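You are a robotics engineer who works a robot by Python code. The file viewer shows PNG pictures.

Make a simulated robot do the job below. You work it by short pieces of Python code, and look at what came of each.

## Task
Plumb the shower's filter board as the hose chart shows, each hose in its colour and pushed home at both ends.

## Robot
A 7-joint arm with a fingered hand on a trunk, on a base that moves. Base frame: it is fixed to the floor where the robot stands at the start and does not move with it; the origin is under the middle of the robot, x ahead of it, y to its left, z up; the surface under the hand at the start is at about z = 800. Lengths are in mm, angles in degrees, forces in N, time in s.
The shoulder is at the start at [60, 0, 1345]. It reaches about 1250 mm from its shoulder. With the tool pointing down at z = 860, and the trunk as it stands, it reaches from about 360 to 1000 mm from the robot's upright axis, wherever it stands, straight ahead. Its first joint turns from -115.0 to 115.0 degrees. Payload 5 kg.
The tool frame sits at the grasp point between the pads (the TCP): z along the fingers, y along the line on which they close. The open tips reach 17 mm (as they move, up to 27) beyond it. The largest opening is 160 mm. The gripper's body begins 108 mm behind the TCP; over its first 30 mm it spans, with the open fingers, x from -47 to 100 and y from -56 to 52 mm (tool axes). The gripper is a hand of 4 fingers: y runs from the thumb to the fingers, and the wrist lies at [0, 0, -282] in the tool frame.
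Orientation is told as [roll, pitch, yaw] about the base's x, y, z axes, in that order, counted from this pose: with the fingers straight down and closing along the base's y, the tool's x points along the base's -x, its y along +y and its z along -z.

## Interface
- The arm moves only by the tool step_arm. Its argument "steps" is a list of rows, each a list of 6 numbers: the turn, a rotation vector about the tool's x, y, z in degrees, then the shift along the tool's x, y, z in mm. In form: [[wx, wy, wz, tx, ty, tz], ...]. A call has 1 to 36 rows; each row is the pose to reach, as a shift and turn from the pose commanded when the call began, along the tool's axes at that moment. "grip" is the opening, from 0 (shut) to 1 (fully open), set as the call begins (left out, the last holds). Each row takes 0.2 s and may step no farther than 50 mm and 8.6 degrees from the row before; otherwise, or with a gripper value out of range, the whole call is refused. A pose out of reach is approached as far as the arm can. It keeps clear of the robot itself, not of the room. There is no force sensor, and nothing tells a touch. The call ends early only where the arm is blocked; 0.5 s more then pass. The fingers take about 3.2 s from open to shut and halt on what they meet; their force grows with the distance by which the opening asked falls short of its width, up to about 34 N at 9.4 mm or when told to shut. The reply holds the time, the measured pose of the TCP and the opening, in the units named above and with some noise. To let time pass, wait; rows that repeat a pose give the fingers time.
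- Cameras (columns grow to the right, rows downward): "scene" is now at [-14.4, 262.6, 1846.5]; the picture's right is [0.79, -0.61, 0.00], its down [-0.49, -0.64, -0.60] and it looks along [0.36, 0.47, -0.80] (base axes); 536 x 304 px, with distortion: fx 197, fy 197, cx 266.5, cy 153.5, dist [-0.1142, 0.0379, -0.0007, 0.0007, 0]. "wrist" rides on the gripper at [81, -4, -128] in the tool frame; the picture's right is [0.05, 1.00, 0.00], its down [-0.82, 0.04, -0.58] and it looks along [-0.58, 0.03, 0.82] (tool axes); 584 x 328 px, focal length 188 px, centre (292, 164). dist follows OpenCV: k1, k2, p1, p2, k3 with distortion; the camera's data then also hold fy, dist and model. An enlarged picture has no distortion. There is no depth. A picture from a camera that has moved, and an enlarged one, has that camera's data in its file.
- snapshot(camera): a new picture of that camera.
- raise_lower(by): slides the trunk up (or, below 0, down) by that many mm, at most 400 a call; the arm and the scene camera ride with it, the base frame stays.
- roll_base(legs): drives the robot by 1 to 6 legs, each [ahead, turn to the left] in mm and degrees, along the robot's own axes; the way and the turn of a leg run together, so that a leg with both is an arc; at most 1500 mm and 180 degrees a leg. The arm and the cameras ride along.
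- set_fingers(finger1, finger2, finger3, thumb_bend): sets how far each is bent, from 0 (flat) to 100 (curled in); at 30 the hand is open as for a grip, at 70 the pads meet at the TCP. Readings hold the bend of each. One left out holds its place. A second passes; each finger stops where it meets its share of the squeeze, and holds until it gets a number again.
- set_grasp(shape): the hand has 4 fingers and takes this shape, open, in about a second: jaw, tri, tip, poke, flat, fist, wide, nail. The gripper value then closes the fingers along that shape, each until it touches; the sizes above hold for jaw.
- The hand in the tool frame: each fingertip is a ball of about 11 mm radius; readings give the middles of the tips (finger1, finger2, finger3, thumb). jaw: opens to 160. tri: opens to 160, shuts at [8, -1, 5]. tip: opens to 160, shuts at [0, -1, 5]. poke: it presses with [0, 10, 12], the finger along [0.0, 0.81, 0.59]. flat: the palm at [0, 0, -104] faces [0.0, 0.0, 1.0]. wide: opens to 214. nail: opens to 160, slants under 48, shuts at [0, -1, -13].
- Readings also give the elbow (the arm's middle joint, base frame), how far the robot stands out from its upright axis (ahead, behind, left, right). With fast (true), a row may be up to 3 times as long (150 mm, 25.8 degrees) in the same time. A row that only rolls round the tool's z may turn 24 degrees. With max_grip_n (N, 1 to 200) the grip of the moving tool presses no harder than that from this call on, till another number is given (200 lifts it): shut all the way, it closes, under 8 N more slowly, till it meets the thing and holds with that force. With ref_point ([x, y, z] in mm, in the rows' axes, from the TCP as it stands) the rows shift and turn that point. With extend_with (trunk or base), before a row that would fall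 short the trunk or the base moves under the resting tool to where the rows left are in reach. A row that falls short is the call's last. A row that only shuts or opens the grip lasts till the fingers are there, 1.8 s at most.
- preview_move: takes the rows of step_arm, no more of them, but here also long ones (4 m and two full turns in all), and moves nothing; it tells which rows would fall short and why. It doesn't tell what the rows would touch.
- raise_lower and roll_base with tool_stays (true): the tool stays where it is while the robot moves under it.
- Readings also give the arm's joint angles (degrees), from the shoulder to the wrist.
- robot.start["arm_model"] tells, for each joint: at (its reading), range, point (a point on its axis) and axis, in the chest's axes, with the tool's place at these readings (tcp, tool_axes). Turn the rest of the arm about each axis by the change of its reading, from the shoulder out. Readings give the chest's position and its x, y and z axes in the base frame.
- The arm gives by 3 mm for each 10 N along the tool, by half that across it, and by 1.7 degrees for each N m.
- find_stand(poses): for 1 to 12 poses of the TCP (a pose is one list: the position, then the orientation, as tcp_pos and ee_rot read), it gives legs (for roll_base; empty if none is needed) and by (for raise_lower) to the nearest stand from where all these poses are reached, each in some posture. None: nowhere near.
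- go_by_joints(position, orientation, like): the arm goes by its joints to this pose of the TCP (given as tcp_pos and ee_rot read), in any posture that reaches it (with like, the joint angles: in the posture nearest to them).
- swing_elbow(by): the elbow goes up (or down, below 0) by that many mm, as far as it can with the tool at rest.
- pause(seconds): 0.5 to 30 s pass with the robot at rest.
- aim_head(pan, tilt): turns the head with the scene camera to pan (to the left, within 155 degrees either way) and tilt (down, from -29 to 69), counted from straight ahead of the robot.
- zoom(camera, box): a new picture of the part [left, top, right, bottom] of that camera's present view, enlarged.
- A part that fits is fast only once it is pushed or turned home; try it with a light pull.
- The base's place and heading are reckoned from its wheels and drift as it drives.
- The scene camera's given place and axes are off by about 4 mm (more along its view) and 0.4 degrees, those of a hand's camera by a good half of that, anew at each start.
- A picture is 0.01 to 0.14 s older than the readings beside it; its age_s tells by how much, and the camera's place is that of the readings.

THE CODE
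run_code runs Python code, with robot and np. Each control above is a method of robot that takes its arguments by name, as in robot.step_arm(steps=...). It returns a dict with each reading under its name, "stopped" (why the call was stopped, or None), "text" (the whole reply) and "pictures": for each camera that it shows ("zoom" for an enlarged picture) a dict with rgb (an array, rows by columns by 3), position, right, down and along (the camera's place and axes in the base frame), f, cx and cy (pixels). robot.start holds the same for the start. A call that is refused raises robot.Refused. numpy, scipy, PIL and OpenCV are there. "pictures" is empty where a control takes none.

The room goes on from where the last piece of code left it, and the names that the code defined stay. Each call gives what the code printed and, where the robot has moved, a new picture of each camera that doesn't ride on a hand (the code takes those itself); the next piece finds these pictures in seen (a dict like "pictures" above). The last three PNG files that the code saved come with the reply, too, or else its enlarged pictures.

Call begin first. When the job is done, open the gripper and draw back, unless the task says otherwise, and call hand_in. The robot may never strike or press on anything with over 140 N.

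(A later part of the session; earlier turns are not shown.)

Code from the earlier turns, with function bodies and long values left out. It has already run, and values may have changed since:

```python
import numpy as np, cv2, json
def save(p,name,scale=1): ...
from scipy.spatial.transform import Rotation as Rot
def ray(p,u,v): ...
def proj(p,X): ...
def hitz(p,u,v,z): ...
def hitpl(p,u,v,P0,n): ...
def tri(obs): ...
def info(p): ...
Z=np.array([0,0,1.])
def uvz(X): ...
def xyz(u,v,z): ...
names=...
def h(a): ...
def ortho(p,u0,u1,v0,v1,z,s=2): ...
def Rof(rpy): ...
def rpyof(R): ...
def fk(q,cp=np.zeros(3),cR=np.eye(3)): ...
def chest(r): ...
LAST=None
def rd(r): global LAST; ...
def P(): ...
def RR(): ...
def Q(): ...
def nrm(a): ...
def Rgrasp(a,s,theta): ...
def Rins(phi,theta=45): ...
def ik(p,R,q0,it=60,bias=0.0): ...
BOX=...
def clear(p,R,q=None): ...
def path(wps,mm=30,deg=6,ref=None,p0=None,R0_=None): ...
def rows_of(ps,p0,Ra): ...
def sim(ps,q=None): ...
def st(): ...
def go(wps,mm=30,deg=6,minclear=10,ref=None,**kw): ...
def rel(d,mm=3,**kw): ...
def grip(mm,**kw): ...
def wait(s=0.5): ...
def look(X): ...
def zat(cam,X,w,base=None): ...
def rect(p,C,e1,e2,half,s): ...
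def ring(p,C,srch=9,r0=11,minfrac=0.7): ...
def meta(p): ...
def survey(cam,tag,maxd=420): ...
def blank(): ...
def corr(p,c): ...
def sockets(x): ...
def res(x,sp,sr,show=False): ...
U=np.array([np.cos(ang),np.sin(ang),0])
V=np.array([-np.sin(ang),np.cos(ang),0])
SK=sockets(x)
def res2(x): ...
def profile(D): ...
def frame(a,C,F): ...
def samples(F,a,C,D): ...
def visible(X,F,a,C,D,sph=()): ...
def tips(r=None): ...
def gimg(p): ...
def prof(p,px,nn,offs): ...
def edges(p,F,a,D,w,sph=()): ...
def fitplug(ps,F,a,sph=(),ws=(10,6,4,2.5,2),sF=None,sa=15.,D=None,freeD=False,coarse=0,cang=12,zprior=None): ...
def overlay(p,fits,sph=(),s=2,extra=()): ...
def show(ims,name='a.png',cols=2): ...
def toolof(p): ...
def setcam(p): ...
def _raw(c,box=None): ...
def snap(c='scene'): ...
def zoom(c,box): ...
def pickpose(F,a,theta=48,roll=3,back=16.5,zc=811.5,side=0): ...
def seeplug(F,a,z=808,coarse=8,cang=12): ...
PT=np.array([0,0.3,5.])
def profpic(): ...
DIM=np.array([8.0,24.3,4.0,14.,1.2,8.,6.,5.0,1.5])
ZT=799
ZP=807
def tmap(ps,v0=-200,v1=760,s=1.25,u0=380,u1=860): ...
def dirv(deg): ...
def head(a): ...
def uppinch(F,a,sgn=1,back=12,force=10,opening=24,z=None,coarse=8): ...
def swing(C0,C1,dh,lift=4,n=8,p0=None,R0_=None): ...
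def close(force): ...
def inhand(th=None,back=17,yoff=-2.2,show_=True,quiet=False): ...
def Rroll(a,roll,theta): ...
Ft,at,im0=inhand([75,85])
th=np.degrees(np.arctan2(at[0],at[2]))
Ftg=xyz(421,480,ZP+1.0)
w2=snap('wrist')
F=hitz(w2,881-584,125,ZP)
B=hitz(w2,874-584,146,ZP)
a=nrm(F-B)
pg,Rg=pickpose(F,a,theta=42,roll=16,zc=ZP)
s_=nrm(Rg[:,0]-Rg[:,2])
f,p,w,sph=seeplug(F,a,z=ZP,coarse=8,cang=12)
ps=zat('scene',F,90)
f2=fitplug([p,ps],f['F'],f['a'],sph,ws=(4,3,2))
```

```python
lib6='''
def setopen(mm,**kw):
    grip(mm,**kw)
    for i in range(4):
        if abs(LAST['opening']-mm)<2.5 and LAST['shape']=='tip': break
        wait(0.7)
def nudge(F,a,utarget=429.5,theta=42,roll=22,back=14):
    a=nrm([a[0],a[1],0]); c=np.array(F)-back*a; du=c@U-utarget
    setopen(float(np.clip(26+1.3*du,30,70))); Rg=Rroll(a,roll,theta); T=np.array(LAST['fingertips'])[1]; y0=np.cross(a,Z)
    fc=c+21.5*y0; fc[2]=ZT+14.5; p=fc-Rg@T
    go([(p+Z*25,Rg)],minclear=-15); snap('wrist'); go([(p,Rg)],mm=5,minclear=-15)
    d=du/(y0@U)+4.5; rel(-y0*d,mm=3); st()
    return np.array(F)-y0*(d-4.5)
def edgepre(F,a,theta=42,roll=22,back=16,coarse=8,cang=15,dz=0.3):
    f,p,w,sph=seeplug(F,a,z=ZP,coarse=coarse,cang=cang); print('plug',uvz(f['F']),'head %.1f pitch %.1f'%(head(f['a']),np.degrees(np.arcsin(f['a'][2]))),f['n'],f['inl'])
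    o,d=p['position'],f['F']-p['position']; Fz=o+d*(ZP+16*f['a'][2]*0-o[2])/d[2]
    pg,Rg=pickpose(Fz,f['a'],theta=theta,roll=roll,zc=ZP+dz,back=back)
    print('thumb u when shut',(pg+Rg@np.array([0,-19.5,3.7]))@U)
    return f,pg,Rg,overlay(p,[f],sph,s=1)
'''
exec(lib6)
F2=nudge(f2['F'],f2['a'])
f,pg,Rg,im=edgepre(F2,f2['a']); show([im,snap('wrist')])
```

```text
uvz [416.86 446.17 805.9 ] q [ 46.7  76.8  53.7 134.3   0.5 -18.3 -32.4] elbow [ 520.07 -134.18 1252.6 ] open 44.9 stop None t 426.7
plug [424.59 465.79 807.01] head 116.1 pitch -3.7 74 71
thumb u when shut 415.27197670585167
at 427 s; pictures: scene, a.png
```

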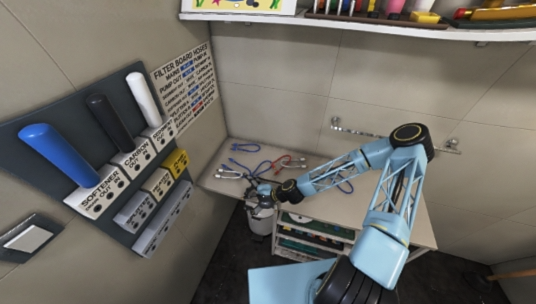

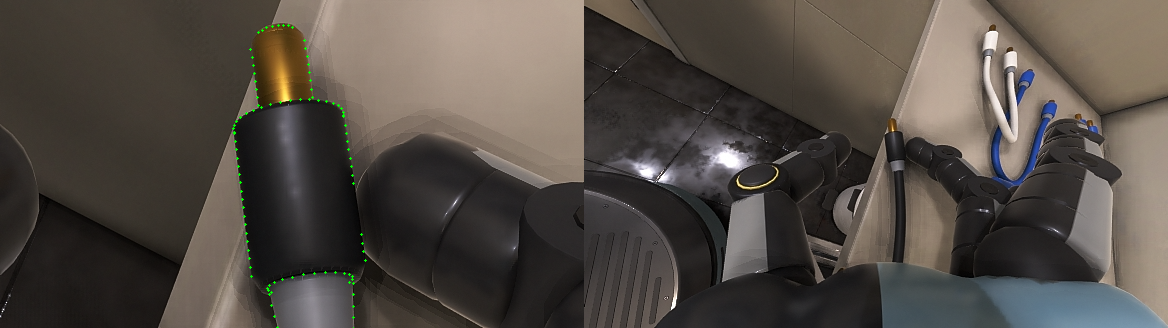

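```python
rel(-2.5*U)
f,pg,Rg,im=edgepre(f['F']-2.5*U,f['a'],coarse=4,cang=6)
go([(pg,Rg)],mm=4,minclear=-20); setopen(25)
f,pg,Rg,im=edgepre(f['F'],f['a'],coarse=4,cang=6)
go([(pg,Rg)],mm=4,minclear=-20); st()
grip(0,max_grip_n=200); wait(0.5); print(LAST['opening'],LAST['fingertips'])
rel(8*Z,mm=4); rd(robot.set_fingers(finger1=0,finger3=0)); print(LAST['fingertips'])
Ft,at,im1=inhand([40,48]); show([im,im1])
```

```text
plug [421.25 463.66 806.98] head 117.5 pitch -4.4 72 70
thumb u when shut 412.4845469142794
plug [421.99 459.3  807.  ] head 112.9 pitch -0.0 14 14
thumb u when shut 411.3588293752691
uvz [427.65 442.28 811.5 ] q [ 47.4  74.9  53.9 131.9  -0.5 -10.9 -33.1] elbow [ 515.15 -138.05 1269.2 ] open 25.3 stop None t 433.4
13.1 [[30.1, 100.2, 1.6], [0.7, 15.3, 5.9], [-29.7, 102.9, 2.1], [-0.4, -17.2, 3.1]]
[[30.6, 123.8, -15.2], [0.7, 15.3, 5.9], [-30.1, 105.4, 1.1], [-0.4, -17.2, 3.1]]
inhand F [ 8.37 -1.03 15.21] theta 40.8 yaw -4.5 back 13.3 off [-0.27 -0.29  0.2 ] 54 49 t 437.7
at 438 s; pictures: scene, a.png
```

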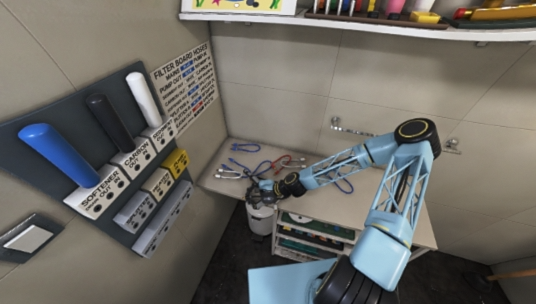

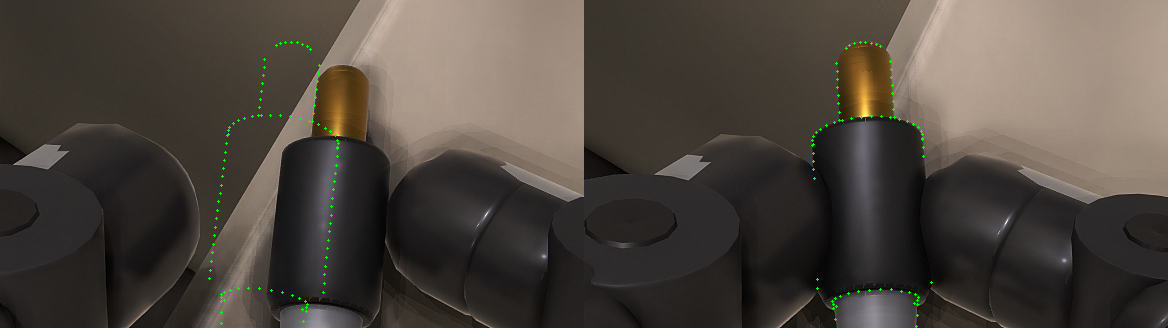

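```python
a=dirv(110)
wps=[(xyz(450,440,850),Rroll(a,15,41)),(xyz(490,440,930),Rroll(a,-15,41)),(xyz(500,440,1010),Rroll(a,-60,41)),(xyz(500,440,1130),Rroll(a,-85,41))]
print(sim(path(wps,25,7)))
go(wps,mm=25,deg=7,minclear=-15); st()
rd(robot.set_fingers(finger1=0,finger3=0))
Ft,at,im1=inhand([41],back=13,yoff=-1); p2=zat('scene',P()-Z*110,130); wait(3);  Ft,at,im2=inhand([41],back=13,yoff=-1)
show([im1,p2,im2,snap('wrist')])
```

```text
(array([30.44, 58.71, 44.88, 88.88, 35.18, 92.81, 49.37]), np.float64(2.251308902248019e-05), (np.float64(16.0), 'table', 1))
uvz [ 499.95  440.76 1129.1 ] q [29.2 57.3 42.3 89.6 36.9 93.1 47.4] elbow [ 492.12   13.65 1411.2 ] open 132.5 stop None t 442.0
inhand F [ 8.61 -1.09 14.94] theta 43.0 yaw -5.5 back 13.2 off [-0.36 -0.12  0.32] 51 43 t 444.1
inhand F [ 8.59 -1.1  14.99] theta 43.1 yaw -5.7 back 13.2 off [-0.41 -0.09  0.37] 51 47 t 450.6
at 453 s; pictures: scene, a.png
```

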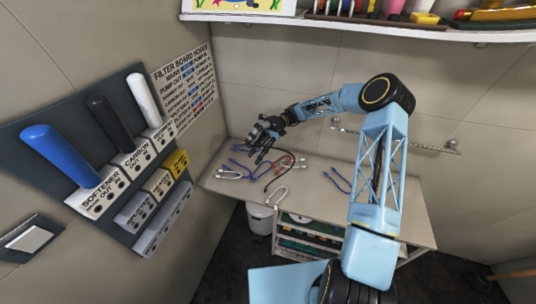

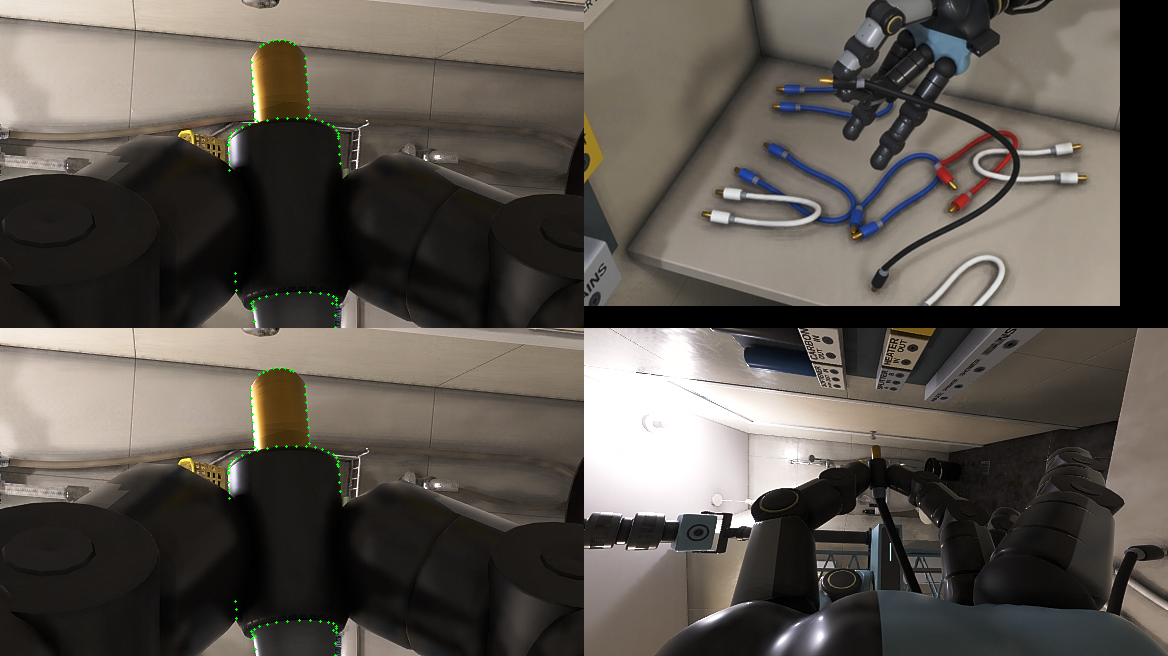

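```python
lib7='''
def Rfor(at,phi,a=None):
    a=V if a is None else a
    f=np.radians(phi); yw=U*np.cos(f)-Z*np.sin(f); yw=nrm(yw-a*(yw@a)); yt=nrm(np.array([0,1.,0])-at*at[1])
    return np.stack([a,yw,np.cross(a,yw)],1)@np.stack([at,yt,np.cross(at,yt)],1).T
def anchor(p,n,srch=5,others=True,minfrac=0.4):
    C=np.array(p['position']); H,W=p['rgb'].shape[:2]; sh=[]; used=[]
    for m in names:
        if m!=n and (not others or np.linalg.norm(SK[m]-SK[n])>90 or m in USED): continue
        c=proj(p,SK[m])[0]
        if not(0<c[0]<W and 0<c[1]<H): continue
        g=ring(p,SK[m],srch=srch,minfrac=minfrac)
        if g is None or abs(g['r']-11)>0.35: continue
        d=nrm(g['X']-C); e=SK[m]-g['X']; sh.append((e-d*(e@d),g['n']*(3 if m==n else 1))); used.append((m,g['n']))
    if not sh: return p,None
    q=dict(p); s=sum(e*w for e,w in sh)/sum(w for e,w in sh); q['position']=C+s
    return q,(np.round(uvz(s),1).tolist(),used)
def measure(n,Ft,at,ret=False):
    w=snap('wrist'); F=P()+RR()@Ft; a=RR()@at; sph=tips()
    gap=(SK[n]-F)@V; pw=zat('wrist',F+a*(gap/2-8),98 if gap<22 else 125,w); ps=zat('scene',(F+SK[n])/2,90)
    pw2,iw=anchor(pw,n); ps2,is_=anchor(ps,n); sh=pw2['position']-pw['position']; sph=[(c+sh,r) for c,r in sph]
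    f=fitplug([pw2,ps2],F+sh,a,sph,ws=(7,5,3,2),sF=3,sa=6)
    Ft2=RR().T@(f['F']-sh-P()); at2=RR().T@f['a']; e=uvz(f['tip']-SK[n]); aa=np.degrees(uvz(f['a']))
    print('tip err u,v,z',e,'tilt u %.1f z %.1f'%(aa[0],aa[2]),'inl',f['inl'],f['n'],'Ft',Ft2,'th %.1f'%np.degrees(np.arctan2(at2[0],at2[2])),'|',iw,is_)
    return dict(f=f,e=e,Ft=Ft2,at=at2,ims=[overlay(pw2,[f],sph,s=1,extra=[SK[n]]),overlay(ps2,[f],sph,s=1,extra=[SK[n]])],ok=iw is not None and is_ is not None)
def correct(m,n,standoff,turn=True):
    f=m['f']; tipt=m['Ft']+m['at']*DIM[3]
    dR=Rot.align_vectors([V],[f['a']])[0] if turn else Rot.identity()
    R1=dR.as_matrix()@RR(); d=SK[n]-V*standoff-f['tip']
    p1=P()+RR()@tipt+d-R1@tipt
    return go([(p1,R1)],mm=4,deg=2,minclear=-30,ref=tipt)
'''
exec(lib7); USED=set()
n='SOFT_DRAIN'; Rg=Rfor(at,80); tipt=Ft+at*14
wps=[(xyz(380,500,1200),Rg),(SK[n]-V*120-Rg@tipt,Rg),(SK[n]-V*20-Rg@tipt,Rg)]
print(sim(path(wps)))
go(wps,mm=18,deg=5,minclear=5); st(); look(SK[n]-60*Z+60*U)
m=measure(n,Ft,at); show(m['ims']+[zat('scene',SK[n]-Z*150-V*60,200)])
```

```text
(array([ 14.4 ,  32.31,  69.89, 132.77, 101.12,  38.4 ,  19.87]), np.float64(4.9789899339162034e-05), (np.float64(34.9), 'board', 1))
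uvz [  36.32  646.56 1221.5 ] q [ 12.1  29.2  66.4 133.  101.9  41.6  20.5] elbow [ 299.48  115.33 1596.  ] open 132.4 stop None t 462.2
tip err u,v,z [  0.31 -20.43   0.69] tilt u 0.7 z 0.0 inl 57 60 Ft [ 8.79 -1.15 14.74] th 43.5 | ([-0.4, -0.7, -0.2], [('SOFT_DRAIN', 72)]) ([-0.5, -0.1, -0.2], [('SOFT_DRAIN', 72), ('SOFT_OUT', 35), ('SOFT_IN', 52)])
at 466 s; pictures: scene, a.png
```

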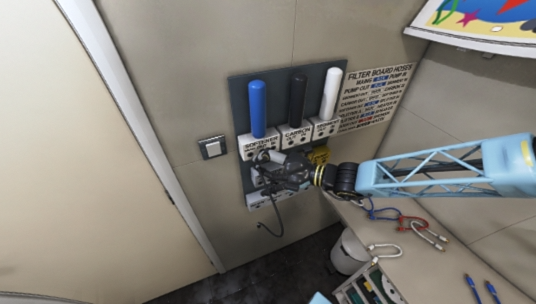

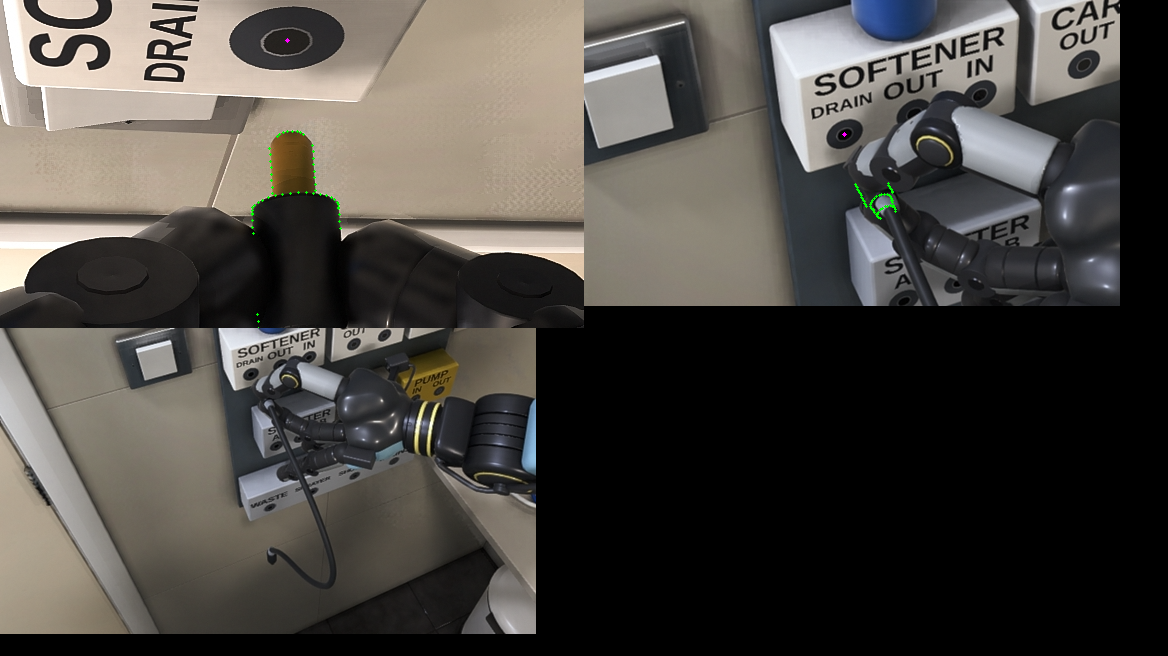

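```python
correct(m,n,4); m=measure(n,m['Ft'],m['at']); ims=m['ims']
if max(abs(m['e'][0]),abs(m['e'][2]))>0.5:
    correct(m,n,3,turn=False); m=measure(n,m['Ft'],m['at']); ims=m['ims']
rel(V*(-m['e'][1]+5),mm=1.5); m2=measure(n,m['Ft'],m['at']); st()
show(ims+m2['ims'])
```

```text
tip err u,v,z [ 0.56 -3.92  1.33] tilt u -1.6 z -0.1 inl 59 62 Ft [ 8.65 -1.14 14.63] th 41.7 | ([-0.1, -0.2, 0.2], [('SOFT_DRAIN', 66)]) ([-0.5, -0.0, -0.2], [('SOFT_DRAIN', 42)])
tip err u,v,z [ 0.42 -4.21 -0.23] tilt u -3.7 z -0.7 inl 64 66 Ft [ 8.88 -1.15 13.69] th 40.0 | ([-0.1, -0.4, -0.3], [('SOFT_DRAIN', 67)]) ([-0.3, -0.1, -0.2], [('SOFT_DRAIN', 39), ('SOFT_IN', 32)])
tip err u,v,z [-1.09  4.1  -0.25] tilt u -4.1 z -0.2 inl 82 84 Ft [ 9.   -1.34 13.07] th 39.7 | ([-0.0, -0.4, -0.4], [('SOFT_DRAIN', 63)]) None
uvz [  35.02  673.63 1221.1 ] q [  8.7  32.1  64.8 129.4  99.9  39.6  21.5] elbow [ 312.64  135.74 1579.9 ] open 132.4 stop None t 472.3
at 473 s; pictures: scene, a.png
```

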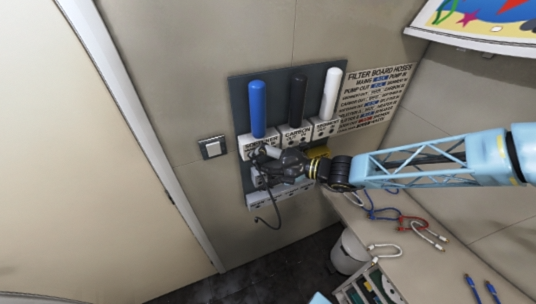

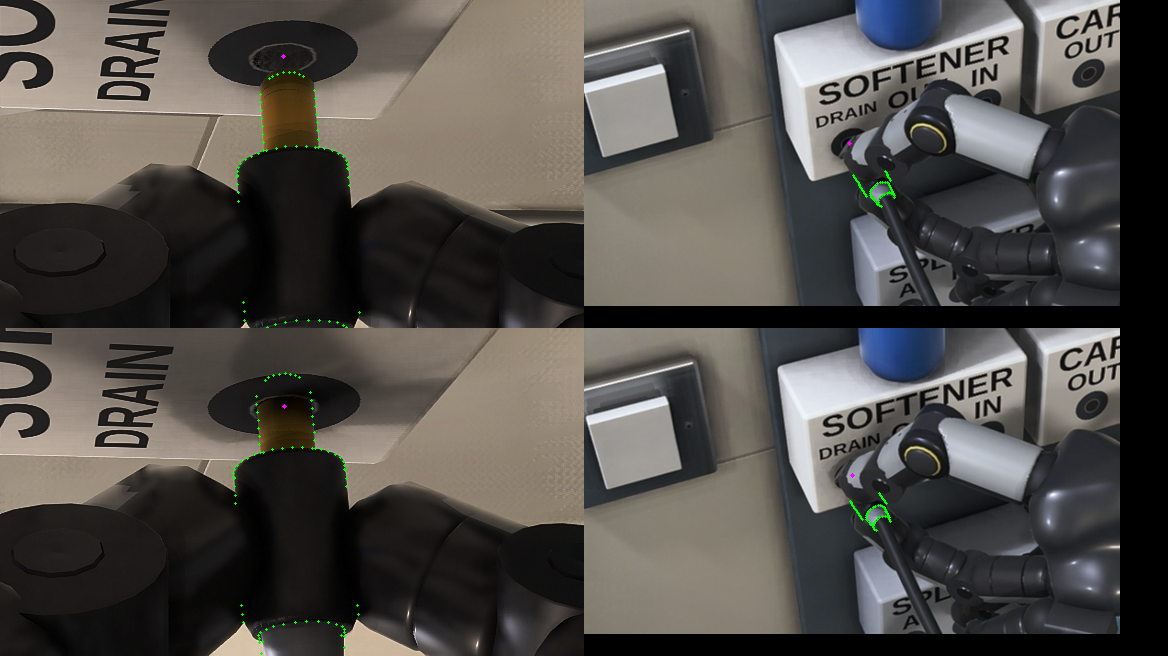

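```python
ims=[]
for k in range(4):
    rel(V*3,mm=1.5); m2=measure(n,m2['Ft'],m2['at']); print(uvz(P()),LAST['fingertips']); ims.append(m2['ims'][0])
show(ims)
```

```text
tip err u,v,z [-1.43  6.2  -0.38] tilt u -5.5 z -0.4 inl 79 81 Ft [ 8.64 -1.37 13.4 ] th 38.5 | ([-0.4, -0.6, 0.5], [('SOFT_DRAIN', 61)]) None
[  35.85  675.98 1220.1 ] [[30.7, 125.3, -16.4], [0.7, 15.3, 5.9], [-30.5, 116.7, -7.5], [-0.4, -17.2, 3.1]]
tip err u,v,z [-1.58  7.85 -0.24] tilt u -4.9 z -0.2 inl 67 72 Ft [ 8.34 -1.3  13.73] th 39.1 | ([-0.0, -0.0, 0.1], [('SOFT_DRAIN', 59)]) None
[  35.66  677.04 1220.82] [[30.7, 125.3, -16.4], [0.7, 15.3, 5.9], [-30.5, 116.7, -7.5], [-0.4, -17.2, 3.1]]
tip err u,v,z [-2.6   9.02 -0.51] tilt u -6.3 z -0.8 inl 68 74 Ft [ 8.11 -1.06 13.06] th 37.7 | ([-0.1, -0.3, 0.0], [('SOFT_DRAIN', 56)]) None
[  34.77  679.18 1220.88] [[30.7, 125.3, -16.4], [0.7, 15.3, 5.9], [-30.5, 116.7, -7.5], [-0.5, -16.9, 1.6]]
tip err u,v,z [-2.2   9.84 -0.5 ] tilt u -5.7 z -0.9 inl 73 79 Ft [ 7.97 -0.88 13.22] th 38.3 | ([-0.1, -0.1, 0.1], [('SOFT_DRAIN', 55)]) None
[  35.18  679.87 1221.05] [[30.7, 125.3, -16.4], [0.7, 15.3, 5.9], [-30.5, 116.7, -7.5], [-0.5, -16.9, 1.6]]
at 478 s; pictures: scene, a.png
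```

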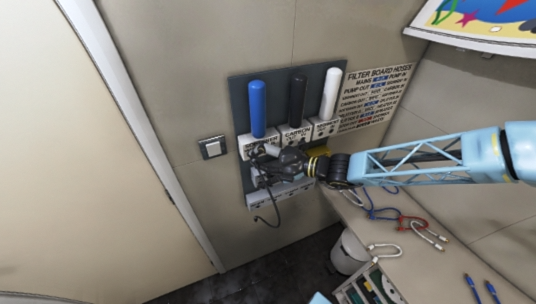

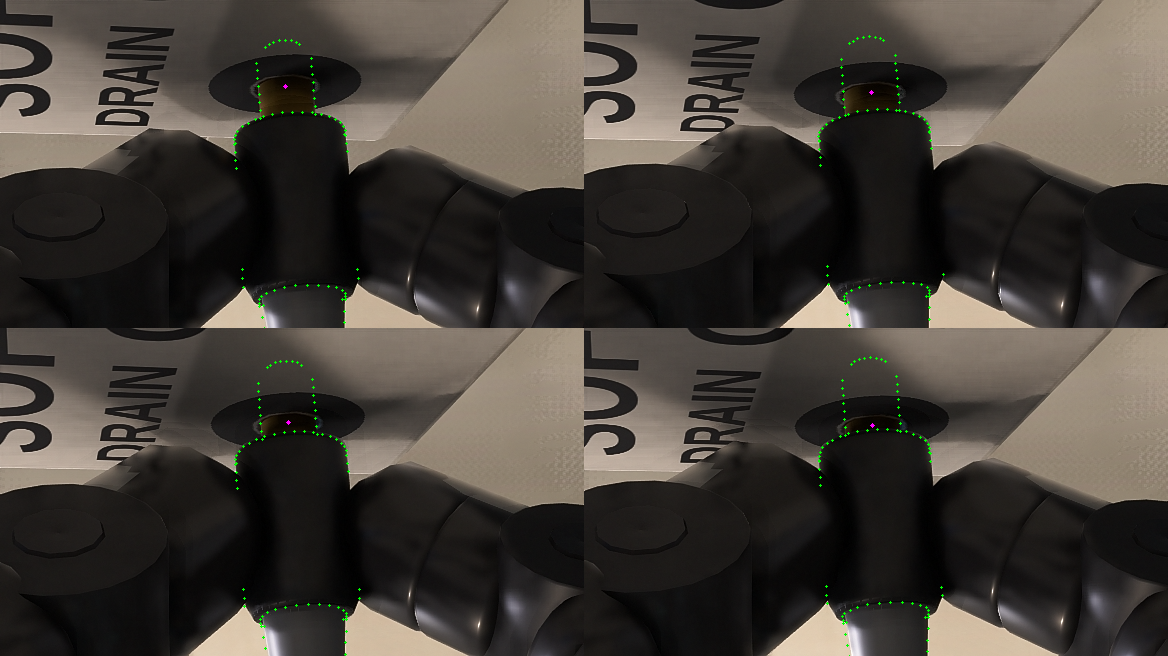

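```python
print(LAST['ee_rot'],rpyof(Rg))
rel(-V*5,mm=1.5); m2=measure(n,m2['Ft'],m2['at']); print(uvz(P()),LAST['ee_rot']); ims=[m2['ims'][0]]
setopen(21); print(LAST['fingertips']); m2=measure(n,m2['Ft'],m2['at']); ims+=m2['ims']
show(ims)
```

```text
[ -78.87    3.84 -122.63] [ -79.03    3.44 -123.7 ]
tip err u,v,z [-2.26  9.9  -0.52] tilt u -5.6 z -0.8 inl 67 73 Ft [ 8.18 -1.04 13.67] th 38.3 | ([0.1, 0.1, -0.3], [('SOFT_DRAIN', 54)]) None
[  35.01  679.18 1221.28] [ -78.93    3.83 -122.82]
[[30.7, 125.3, -16.4], [-0.2, 18.7, 5.9], [-29.9, 115.9, -6.8], [0.3, -19.9, 1.8]]
tip err u,v,z [-0.52 10.77  0.18] tilt u -3.2 z 1.4 inl 67 72 Ft [ 8.32 -1.55 13.5 ] th 41.0 | ([-0.3, -0.5, 0.3], [('SOFT_DRAIN', 54)]) None
at 482 s; pictures: scene, a.png
```

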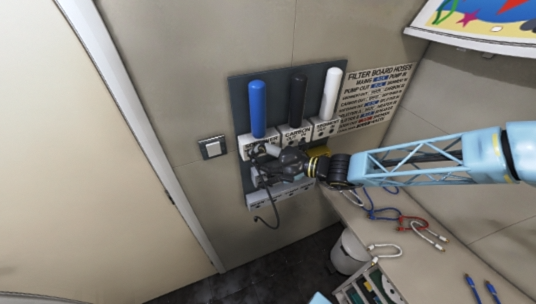

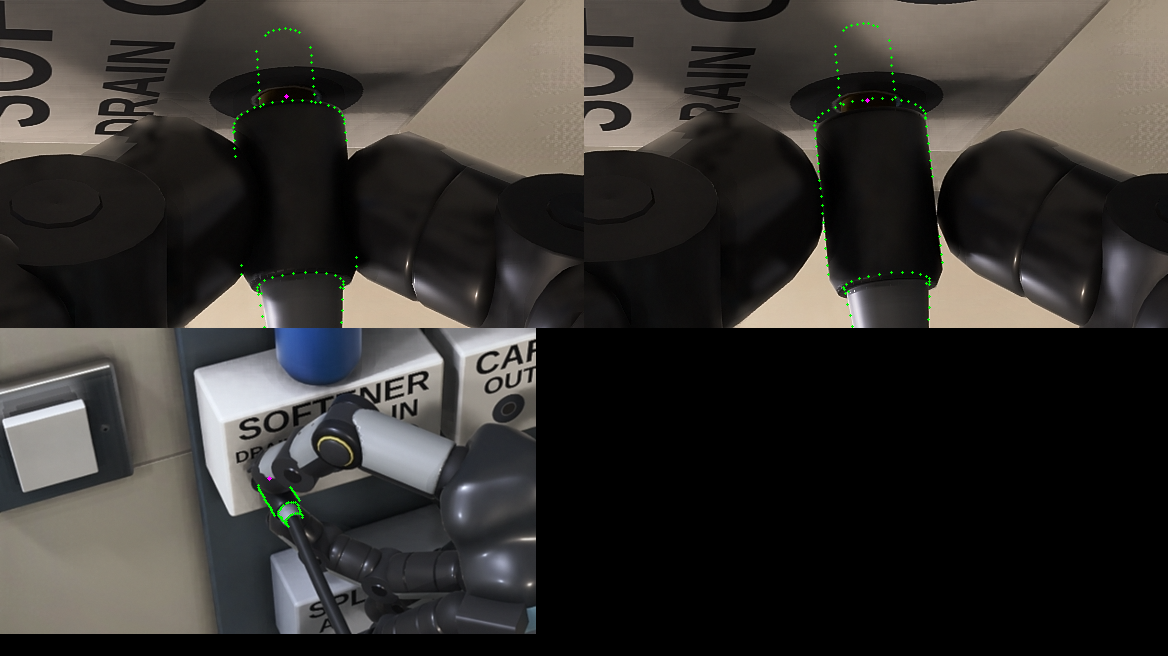

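```python
setopen(24)
Rg=Rins(60,40); c=SK[n]-V*(3.3+19.5)
go([(P()-V*6,None),(c-Rg@PT,Rg)],mm=4,deg=3,minclear=-30,ref=PT)
F=SK[n]-3.3*V; m2=measure(n,RR().T@(F-P()),RR().T@V); ims=[m2['ims'][0]]
print('pinch point rel. axis',uvz(P()+RR()@PT-SK[n]))
grip(0,max_grip_n=200); wait(0.5); rd(robot.set_fingers(finger1=0,finger3=0)); print(LAST['fingertips'])
m2=measure(n,m2['Ft'],m2['at']); print(uvz(P()))
for k in range(3):
    rel(V*3,mm=1.5); m2=measure(n,m2['Ft'],m2['at']); print(uvz(P()),LAST['fingertips']); ims.append(m2['ims'][0])
show(ims)
```

```text
tip err u,v,z [-0.69 10.25 -0.14] tilt u -1.7 z 2.0 inl 95 103 Ft [12.42  0.49 19.77] th 39.4 | ([-0.3, -0.4, 0.1], [('SOFT_DRAIN', 55)]) ([-0.3, -0.2, -0.3], [('SOFT_IN', 68)])
pinch point rel. axis [ -0.07 -22.6   -0.67]
[[30.3, 122.1, -12.6], [0.3, 16.0, 5.9], [-30.3, 123.3, -14.6], [0.3, -16.2, 2.2]]
tip err u,v,z [-1.13 10.26 -0.16] tilt u -2.4 z 2.0 inl 50 56 Ft [12.32  0.3  18.6 ] th 38.8 | ([-0.5, -0.7, 0.2], [('SOFT_DRAIN', 55)]) ([-0.5, -0.0, -0.3], [('SOFT_IN', 65)])
[  34.52  673.63 1220.9 ]
tip err u,v,z [-1.44 10.35 -0.35] tilt u -2.8 z 1.7 inl 54 64 Ft [12.1   0.56 18.15] th 38.4 | ([-0.5, -0.3, 0.4], [('SOFT_DRAIN', 55)]) ([-0.5, -0.1, -0.3], [('SOFT_IN', 67)])
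[  34.06  673.86 1220.76] [[29.9, 125.5, -15.0], [0.3, 16.0, 5.9], [-30.4, 124.4, -13.7], [0.3, -16.2, 2.2]]
tip err u,v,z [-0.71 10.16 -0.06] tilt u -2.2 z 2.0 inl 59 67 Ft [11.85  0.52 18.46] th 39.1 | ([-0.4, -0.7, -0.0], [('SOFT_DRAIN', 55)]) ([-0.2, -0.2, -0.3], [('SOFT_IN', 68)])
[  34.96  673.96 1221.58] [[29.9, 125.5, -15.0], [0.3, 16.0, 5.9], [-30.4, 124.4, -13.7], [0.3, -16.2, 2.2]]
tip err u,v,z [-0.44 11.38  0.27] tilt u -1.9 z 2.1 inl 52 60 Ft [11.61  0.77 18.56] th 39.5 | ([-0.5, -0.5, 0.4], [('SOFT_DRAIN', 55)]) ([-0.3, -0.2, -0.4], [('SOFT_IN', 62)])
[  35.37  675.05 1221.85] [[29.9, 125.5, -15.0], [0.3, 16.0, 5.9], [-30.4, 124.4, -13.7], [0.3, -16.2, 2.2]]
at 493 s; pictures: scene, a.png
```

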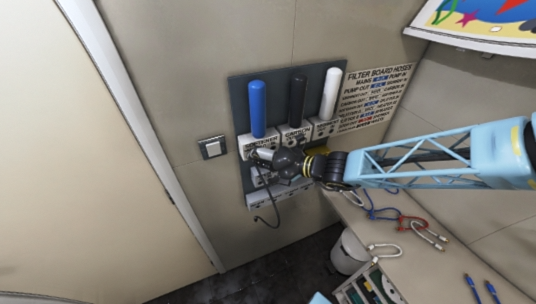

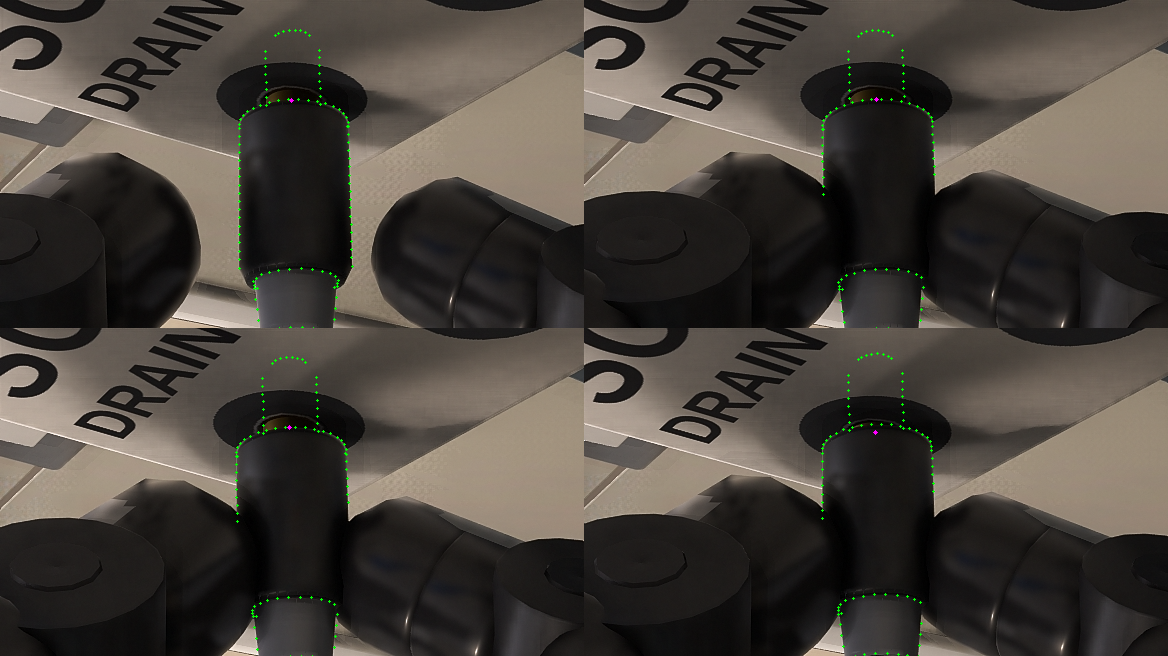

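```python
ims=[]
for k in range(3):
    rel(V*2.5,mm=1.5); m2=measure(n,m2['Ft'],m2['at']); print(uvz(P()),LAST['ee_rot'],LAST['fingertips']); ims.append(m2['ims'][0])
ims.append(zat('wrist',SK[n]-V*6,98))
show(ims)
```

```text
tip err u,v,z [-0.86 13.87  0.21] tilt u -2.3 z 2.7 inl 57 62 Ft [11.78  0.58 17.89] th 39.5 | ([-0.4, -0.1, 0.5], [('SOFT_DRAIN', 53)]) ([-0.6, -0.1, -0.3], [('SOFT_IN', 55)])
[  34.55  677.59 1221.05] [ -69.85   22.27 -122.5 ] [[29.9, 125.5, -15.0], [0.3, 16.0, 5.9], [-30.4, 124.4, -13.7], [0.3, -16.2, 2.2]]
tip err u,v,z [-0.96 13.95 -0.  ] tilt u -2.4 z 1.9 inl 67 73 Ft [11.7   0.89 17.46] th 39.0 | ([-0.3, 0.0, 0.5], [('SOFT_DRAIN', 54)]) ([-0.5, -0.1, -0.4], [('SOFT_IN', 55)])
[  34.09  677.93 1221.23] [ -69.69   22.13 -122.5 ] [[29.9, 125.5, -15.0], [0.3, 16.0, 5.9], [-30.4, 124.4, -13.7], [-0.2, -15.0, 3.4]]
tip err u,v,z [-1.1  13.95 -0.28] tilt u -2.6 z 1.2 inl 55 63 Ft [11.72  0.74 16.71] th 38.6 | ([-0.1, 0.2, 0.3], [('SOFT_DRAIN', 51)]) ([-0.3, -0.2, -0.3], [('SOFT_IN', 54)])
[  33.44  678.34 1220.95] [ -69.76   22.14 -122.4 ] [[29.9, 125.5, -15.0], [0.1, 15.6, 5.0], [-30.4, 124.4, -13.7], [0.8, -15.7, 3.6]]
at 496 s; pictures: scene, a.png
```

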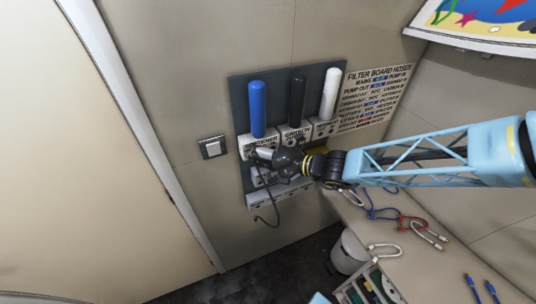

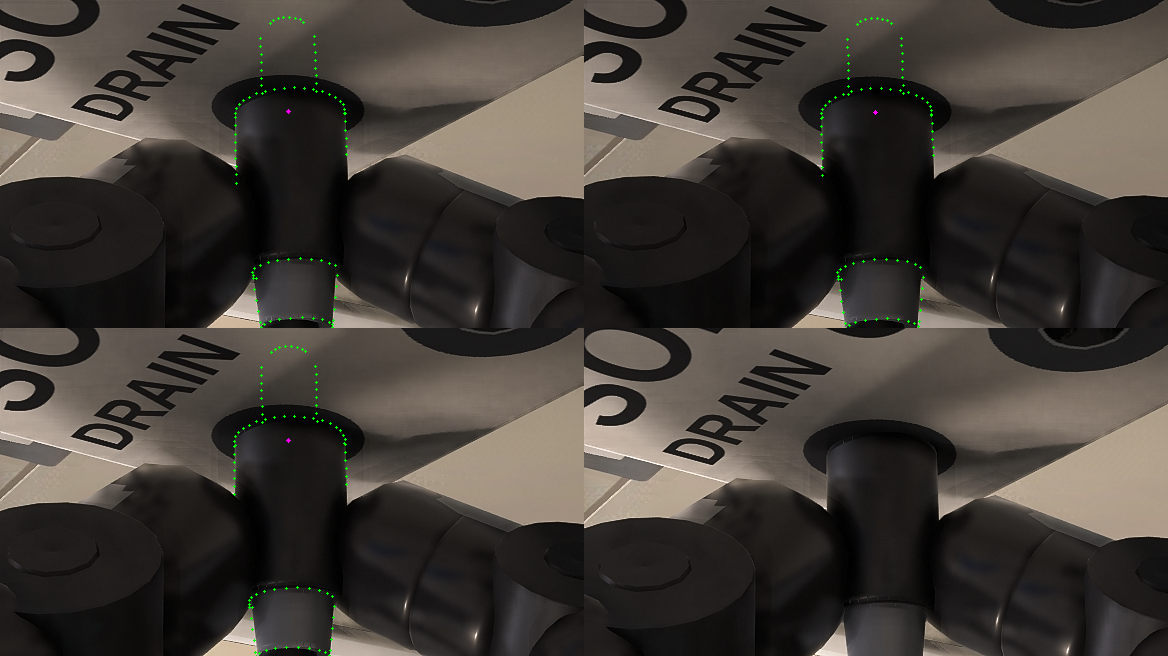

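```python
rel(-V*11.5,mm=2); m2=measure(n,m2['Ft'],m2['at']); print(uvz(P()))
rel(-V*2,mm=1); m2=measure(n,m2['Ft'],m2['at']); print(uvz(P()))
rel(V*2,mm=1); setopen(26); m2=measure(n,m2['Ft'],m2['at']); im=m2['ims'][0]
s_=nrm(RR()[:,0]*np.cos(np.radians(40))-RR()[:,2]*np.sin(np.radians(40)))
go([(P()+s_*40-V*15,None),(P()+s_*110-V*70,None)],mm=10,minclear=-10); wait(2); USED.add(n)
s=snap(); p1=zat('scene',SK[n]-Z*150-V*60,200,s); w=snap('wrist'); st()
show([im,p1,w])
```

```text
tip err u,v,z [-0.94 13.91  0.09] tilt u -2.5 z 2.0 inl 62 69 Ft [12.1   0.38 17.93] th 38.8 | ([-0.2, -0.3, -0.0], [('SOFT_DRAIN', 53)]) ([-0.4, -0.2, -0.4], [('SOFT_IN', 57)])
[  34.15  677.6  1221.36]
tip err u,v,z [-0.44 13.81  0.37] tilt u -1.9 z 2.3 inl 61 67 Ft [12.04  0.37 18.85] th 39.3 | ([-0.0, -0.2, -0.2], [('SOFT_DRAIN', 54)]) ([-0.2, -0.2, -0.3], [('SOFT_IN', 59)])
[  34.89  676.72 1221.99]
tip err u,v,z [-1.08 13.93 -0.11] tilt u -2.3 z 1.9 inl 90 94 Ft [11.1  -0.28 18.07] th 38.8 | ([-0.1, 0.1, 0.1], [('SOFT_DRAIN', 56)]) ([-0.6, -0.0, -0.3], [('SOFT_IN', 53)])
uvz [ 129.72  607.   1275.73] q [ 27.1   9.1  64.7 131.1  88.6  53.5  24.2] elbow [ 155.38   57.2  1660.2 ] open 26.8 stop None t 507.2
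at 507 s; pictures: scene, a.png
```

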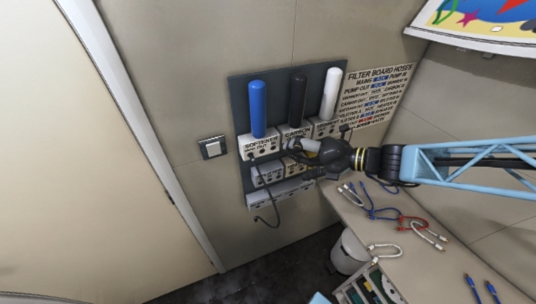

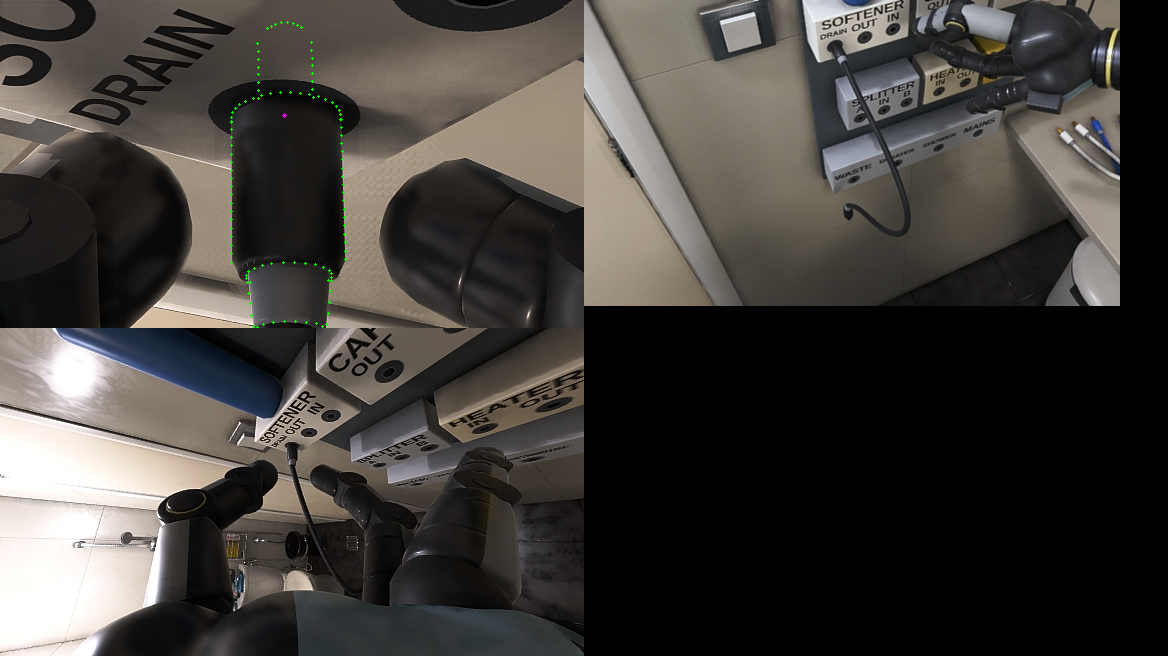

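```python
go([(xyz(220,610,1150),Rins(90,45)),(xyz(200,630,960),Rins(90,45))],mm=25); st(); wait(1)
w=snap('wrist'); pS=zat('scene',hitpl(p1,264,210,V*620,V),90); show([w,pS])
```

```text
uvz [201.79 627.06 958.6 ] q [ 10.6  68.2  41.5 118.   73.4  53.2  10.2] elbow [ 510.69  159.6  1321.8 ] open 26.8 stop None t 510.6
at 512 s; pictures: scene, a.png
```

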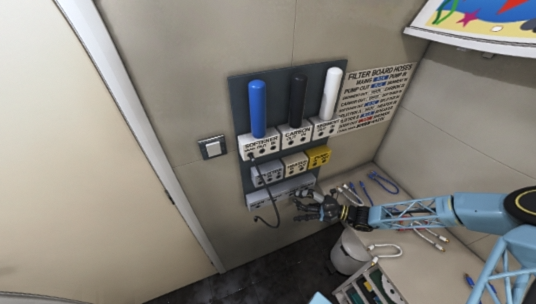

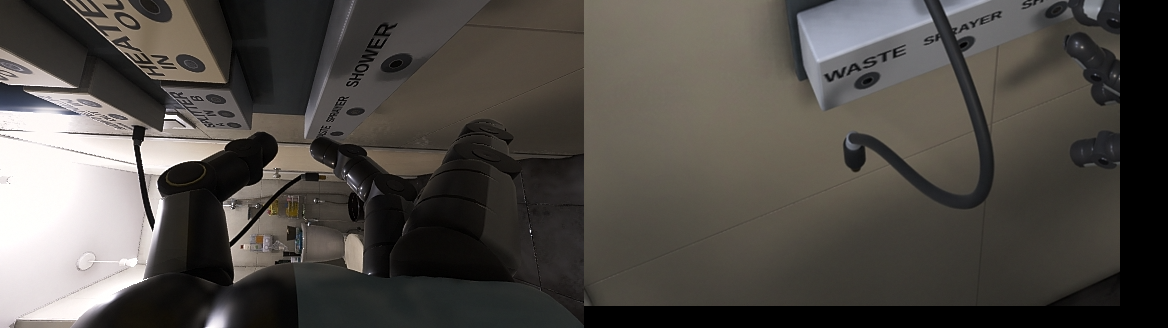

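```python
Fg,e=tri([(w,318,177),(pS,855-584,163)]); print(uvz(Fg),e)
pw=zat('wrist',Fg,98,w); ps=zat('scene',Fg,90)
f=fitplug([pw,ps],Fg,-Z,coarse=8,cang=15); print(uvz(f['F']),uvz(f['a']),f['inl'],f['n'])
ap,e=tri([(w,175,275),(pS,985-584,170)]); print(uvz(ap),e)
show([overlay(pw,[f],s=1),overlay(ps,[f],s=1)])
```

```text
[ 10.26 625.65 904.18] [1.2158275816438375, 1.2158275816437867]
[ 10.64 626.36 904.65] [-0.    0.01 -1.  ] 116 121
[  39.51  474.45 1126.48] [7.329032162049514, 7.329032162049768]
at 512 s; pictures: a.png
```

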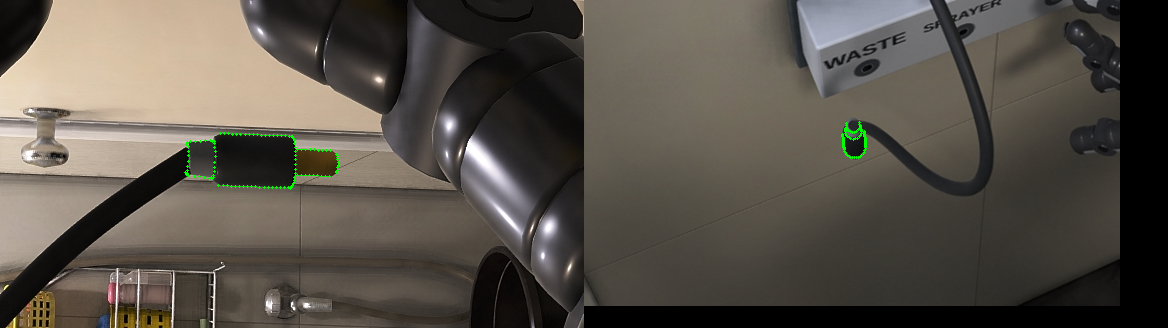

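```python
def seefree(F,a=-Z,coarse=6,scene=True):
    w=snap('wrist'); sph=tips(); pw=zat('wrist',F-8*a,98,w); ps=[pw]+([zat('scene',F-8*a,90)] if scene else [])
    f=fitplug(ps,F,a,sph,coarse=coarse,cang=6,sF=5); print('free',uvz(f['F']),uvz(f['a']),f['inl'],f['n'],'in tool',RR().T@(f['F']-19*f['a']-P())-PT)
    return f,[overlay(p,[f],sph,s=1) for p in ps]
def hangpose(F,psi=10,theta=42,back=19,a=-Z):
    s=U*np.cos(np.radians(psi))-V*np.sin(np.radians(psi)); R=Rgrasp(a,s,theta); return F-back*a-R@PT,R,s
setopen(34)
pg,Rg,s_=hangpose(f['F'])
wps=[(pg+s_*170-V*10,Rg),(pg+s_*35,Rg)]
ps_=path(wps); print(sim(ps_)); 
BOX['board']=(-5,410,742,900,845,1500); BOX['row1']=(0,405,699,900,1195,1290); BOX['row2']=(35,405,699,900,1022,1112); BOX['row3']=(10,350,699,900,855,925); BOX['cart']=(45,375,705,900,1290,1470)
go(wps,mm=15,deg=5,minclear=5); st()
f,ims=seefree(f['F']); show(ims+[snap('wrist'),zat('scene',P(),150)])
```

```text
(array([-38.36,  39.39,  12.31, 114.66,  50.75,  45.86, 129.92]), np.float64(2.247420425846587e-05), (np.float64(3.2), 'board', 7))
uvz [ 47.34 620.62 930.5 ] q [-35.7  39.5  15.8 114.6  48.1  44.6 132.1] elbow [ 220.54  329.   1526.3 ] open 34.2 stop None t 518.8
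free [ 11.3  627.89 905.43] [ 0.  0. -1.] 121 131 in tool [-23.5   -0.75  23.49]
at 519 s; pictures: scene, a.png
```

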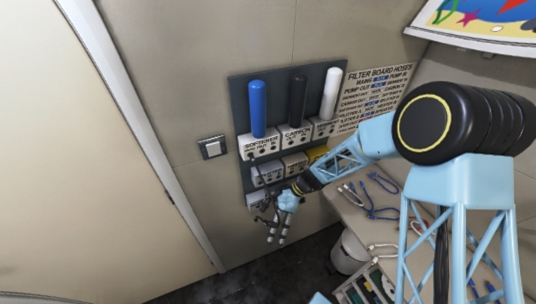

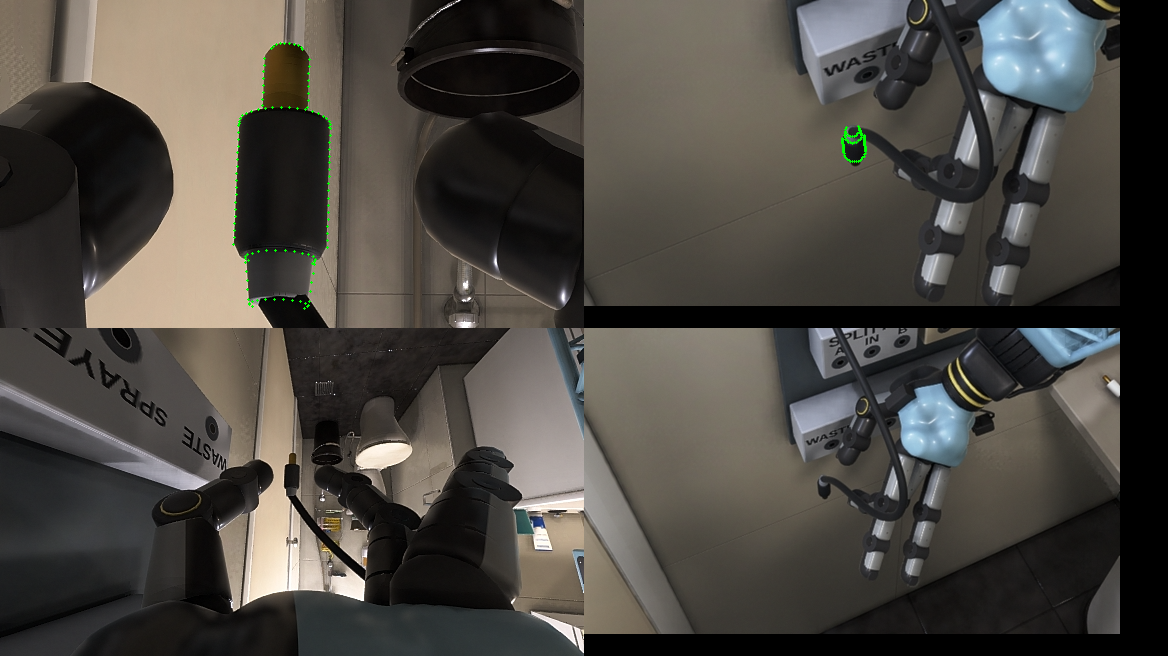

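```python
pg,Rg,s_=hangpose(f['F']); go([(pg,Rg)],mm=6,minclear=-5)
f,ims=seefree(f['F'],coarse=4)
pg,Rg,s_=hangpose(f['F'],a=-Z)
print('left',RR().T@(pg-P()))
show(ims)
```

```text
free [  8.69 633.76 905.53] [-0.01  0.01 -1.  ] 60 66 in tool [-3.83 -4.45  1.86]
left [-4.01 -4.64  2.02]
at 522 s; pictures: scene, a.png
```

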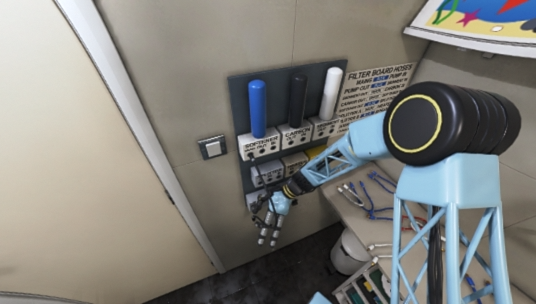

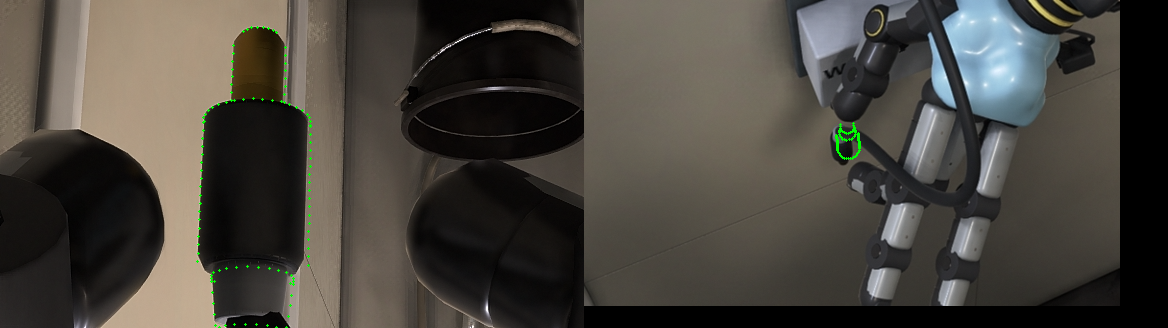

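```python
F0=xyz(11.3,627.9,905.4)
pg,Rg,s_=hangpose(F0,psi=-3); go([(pg+s_*3,Rg)],mm=4,deg=3,minclear=0); wait(2)
f,ims=seefree(F0,coarse=6); st(); print(clear(P(),RR()))
show(ims)
```

```text
free [  6.85 634.01 902.35] [-0.02  0.01 -1.  ] 108 123 in tool [-2.73 -5.71  7.38]
uvz [ 17.78 628.94 928.71] q [-40.2  42.3  15.2 108.4  39.9  51.  132.5] elbow [ 204.8   360.58 1509.9 ] open 34.2 stop None t 526.5
(np.float64(7.7), 'row2', 9)
at 526 s; pictures: scene, a.png
```

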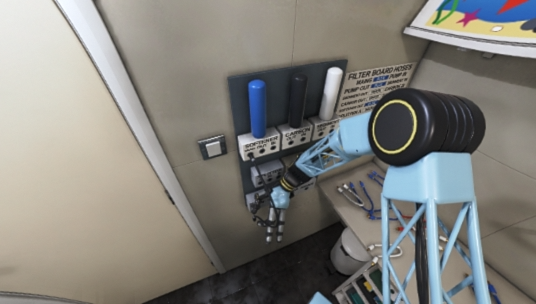

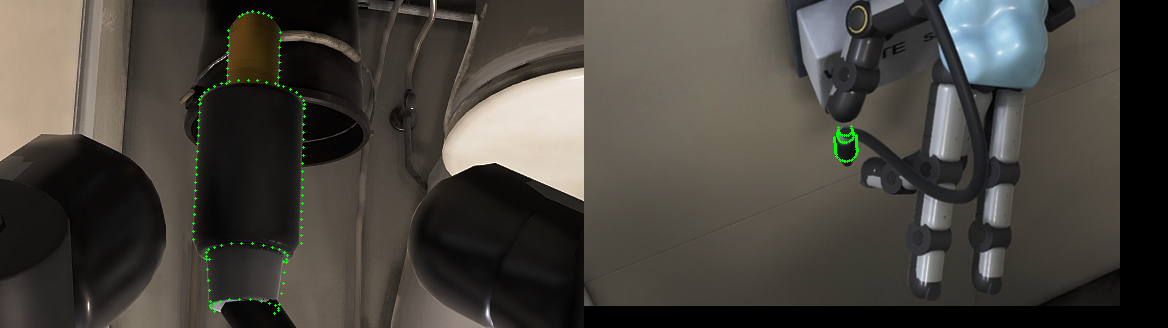

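```python
for k in range(2):
    pg,Rg,s_=hangpose(f['F'],psi=0); go([(pg,Rg)],mm=3,deg=2,minclear=-2); wait(1)
    f,ims=seefree(f['F'],coarse=4)
    if np.linalg.norm(hangpose(f['F'],psi=0)[0]-P())<1.3: break
show(ims); print(clear(P(),RR()))
```

```text
free [  7.02 634.18 901.44] [ 0.01  0.   -1.  ] 107 116 in tool [ 0.4  -0.46  1.21]
(np.float64(6.0), 'row2', 9)
at 529 s; pictures: scene, a.png
```

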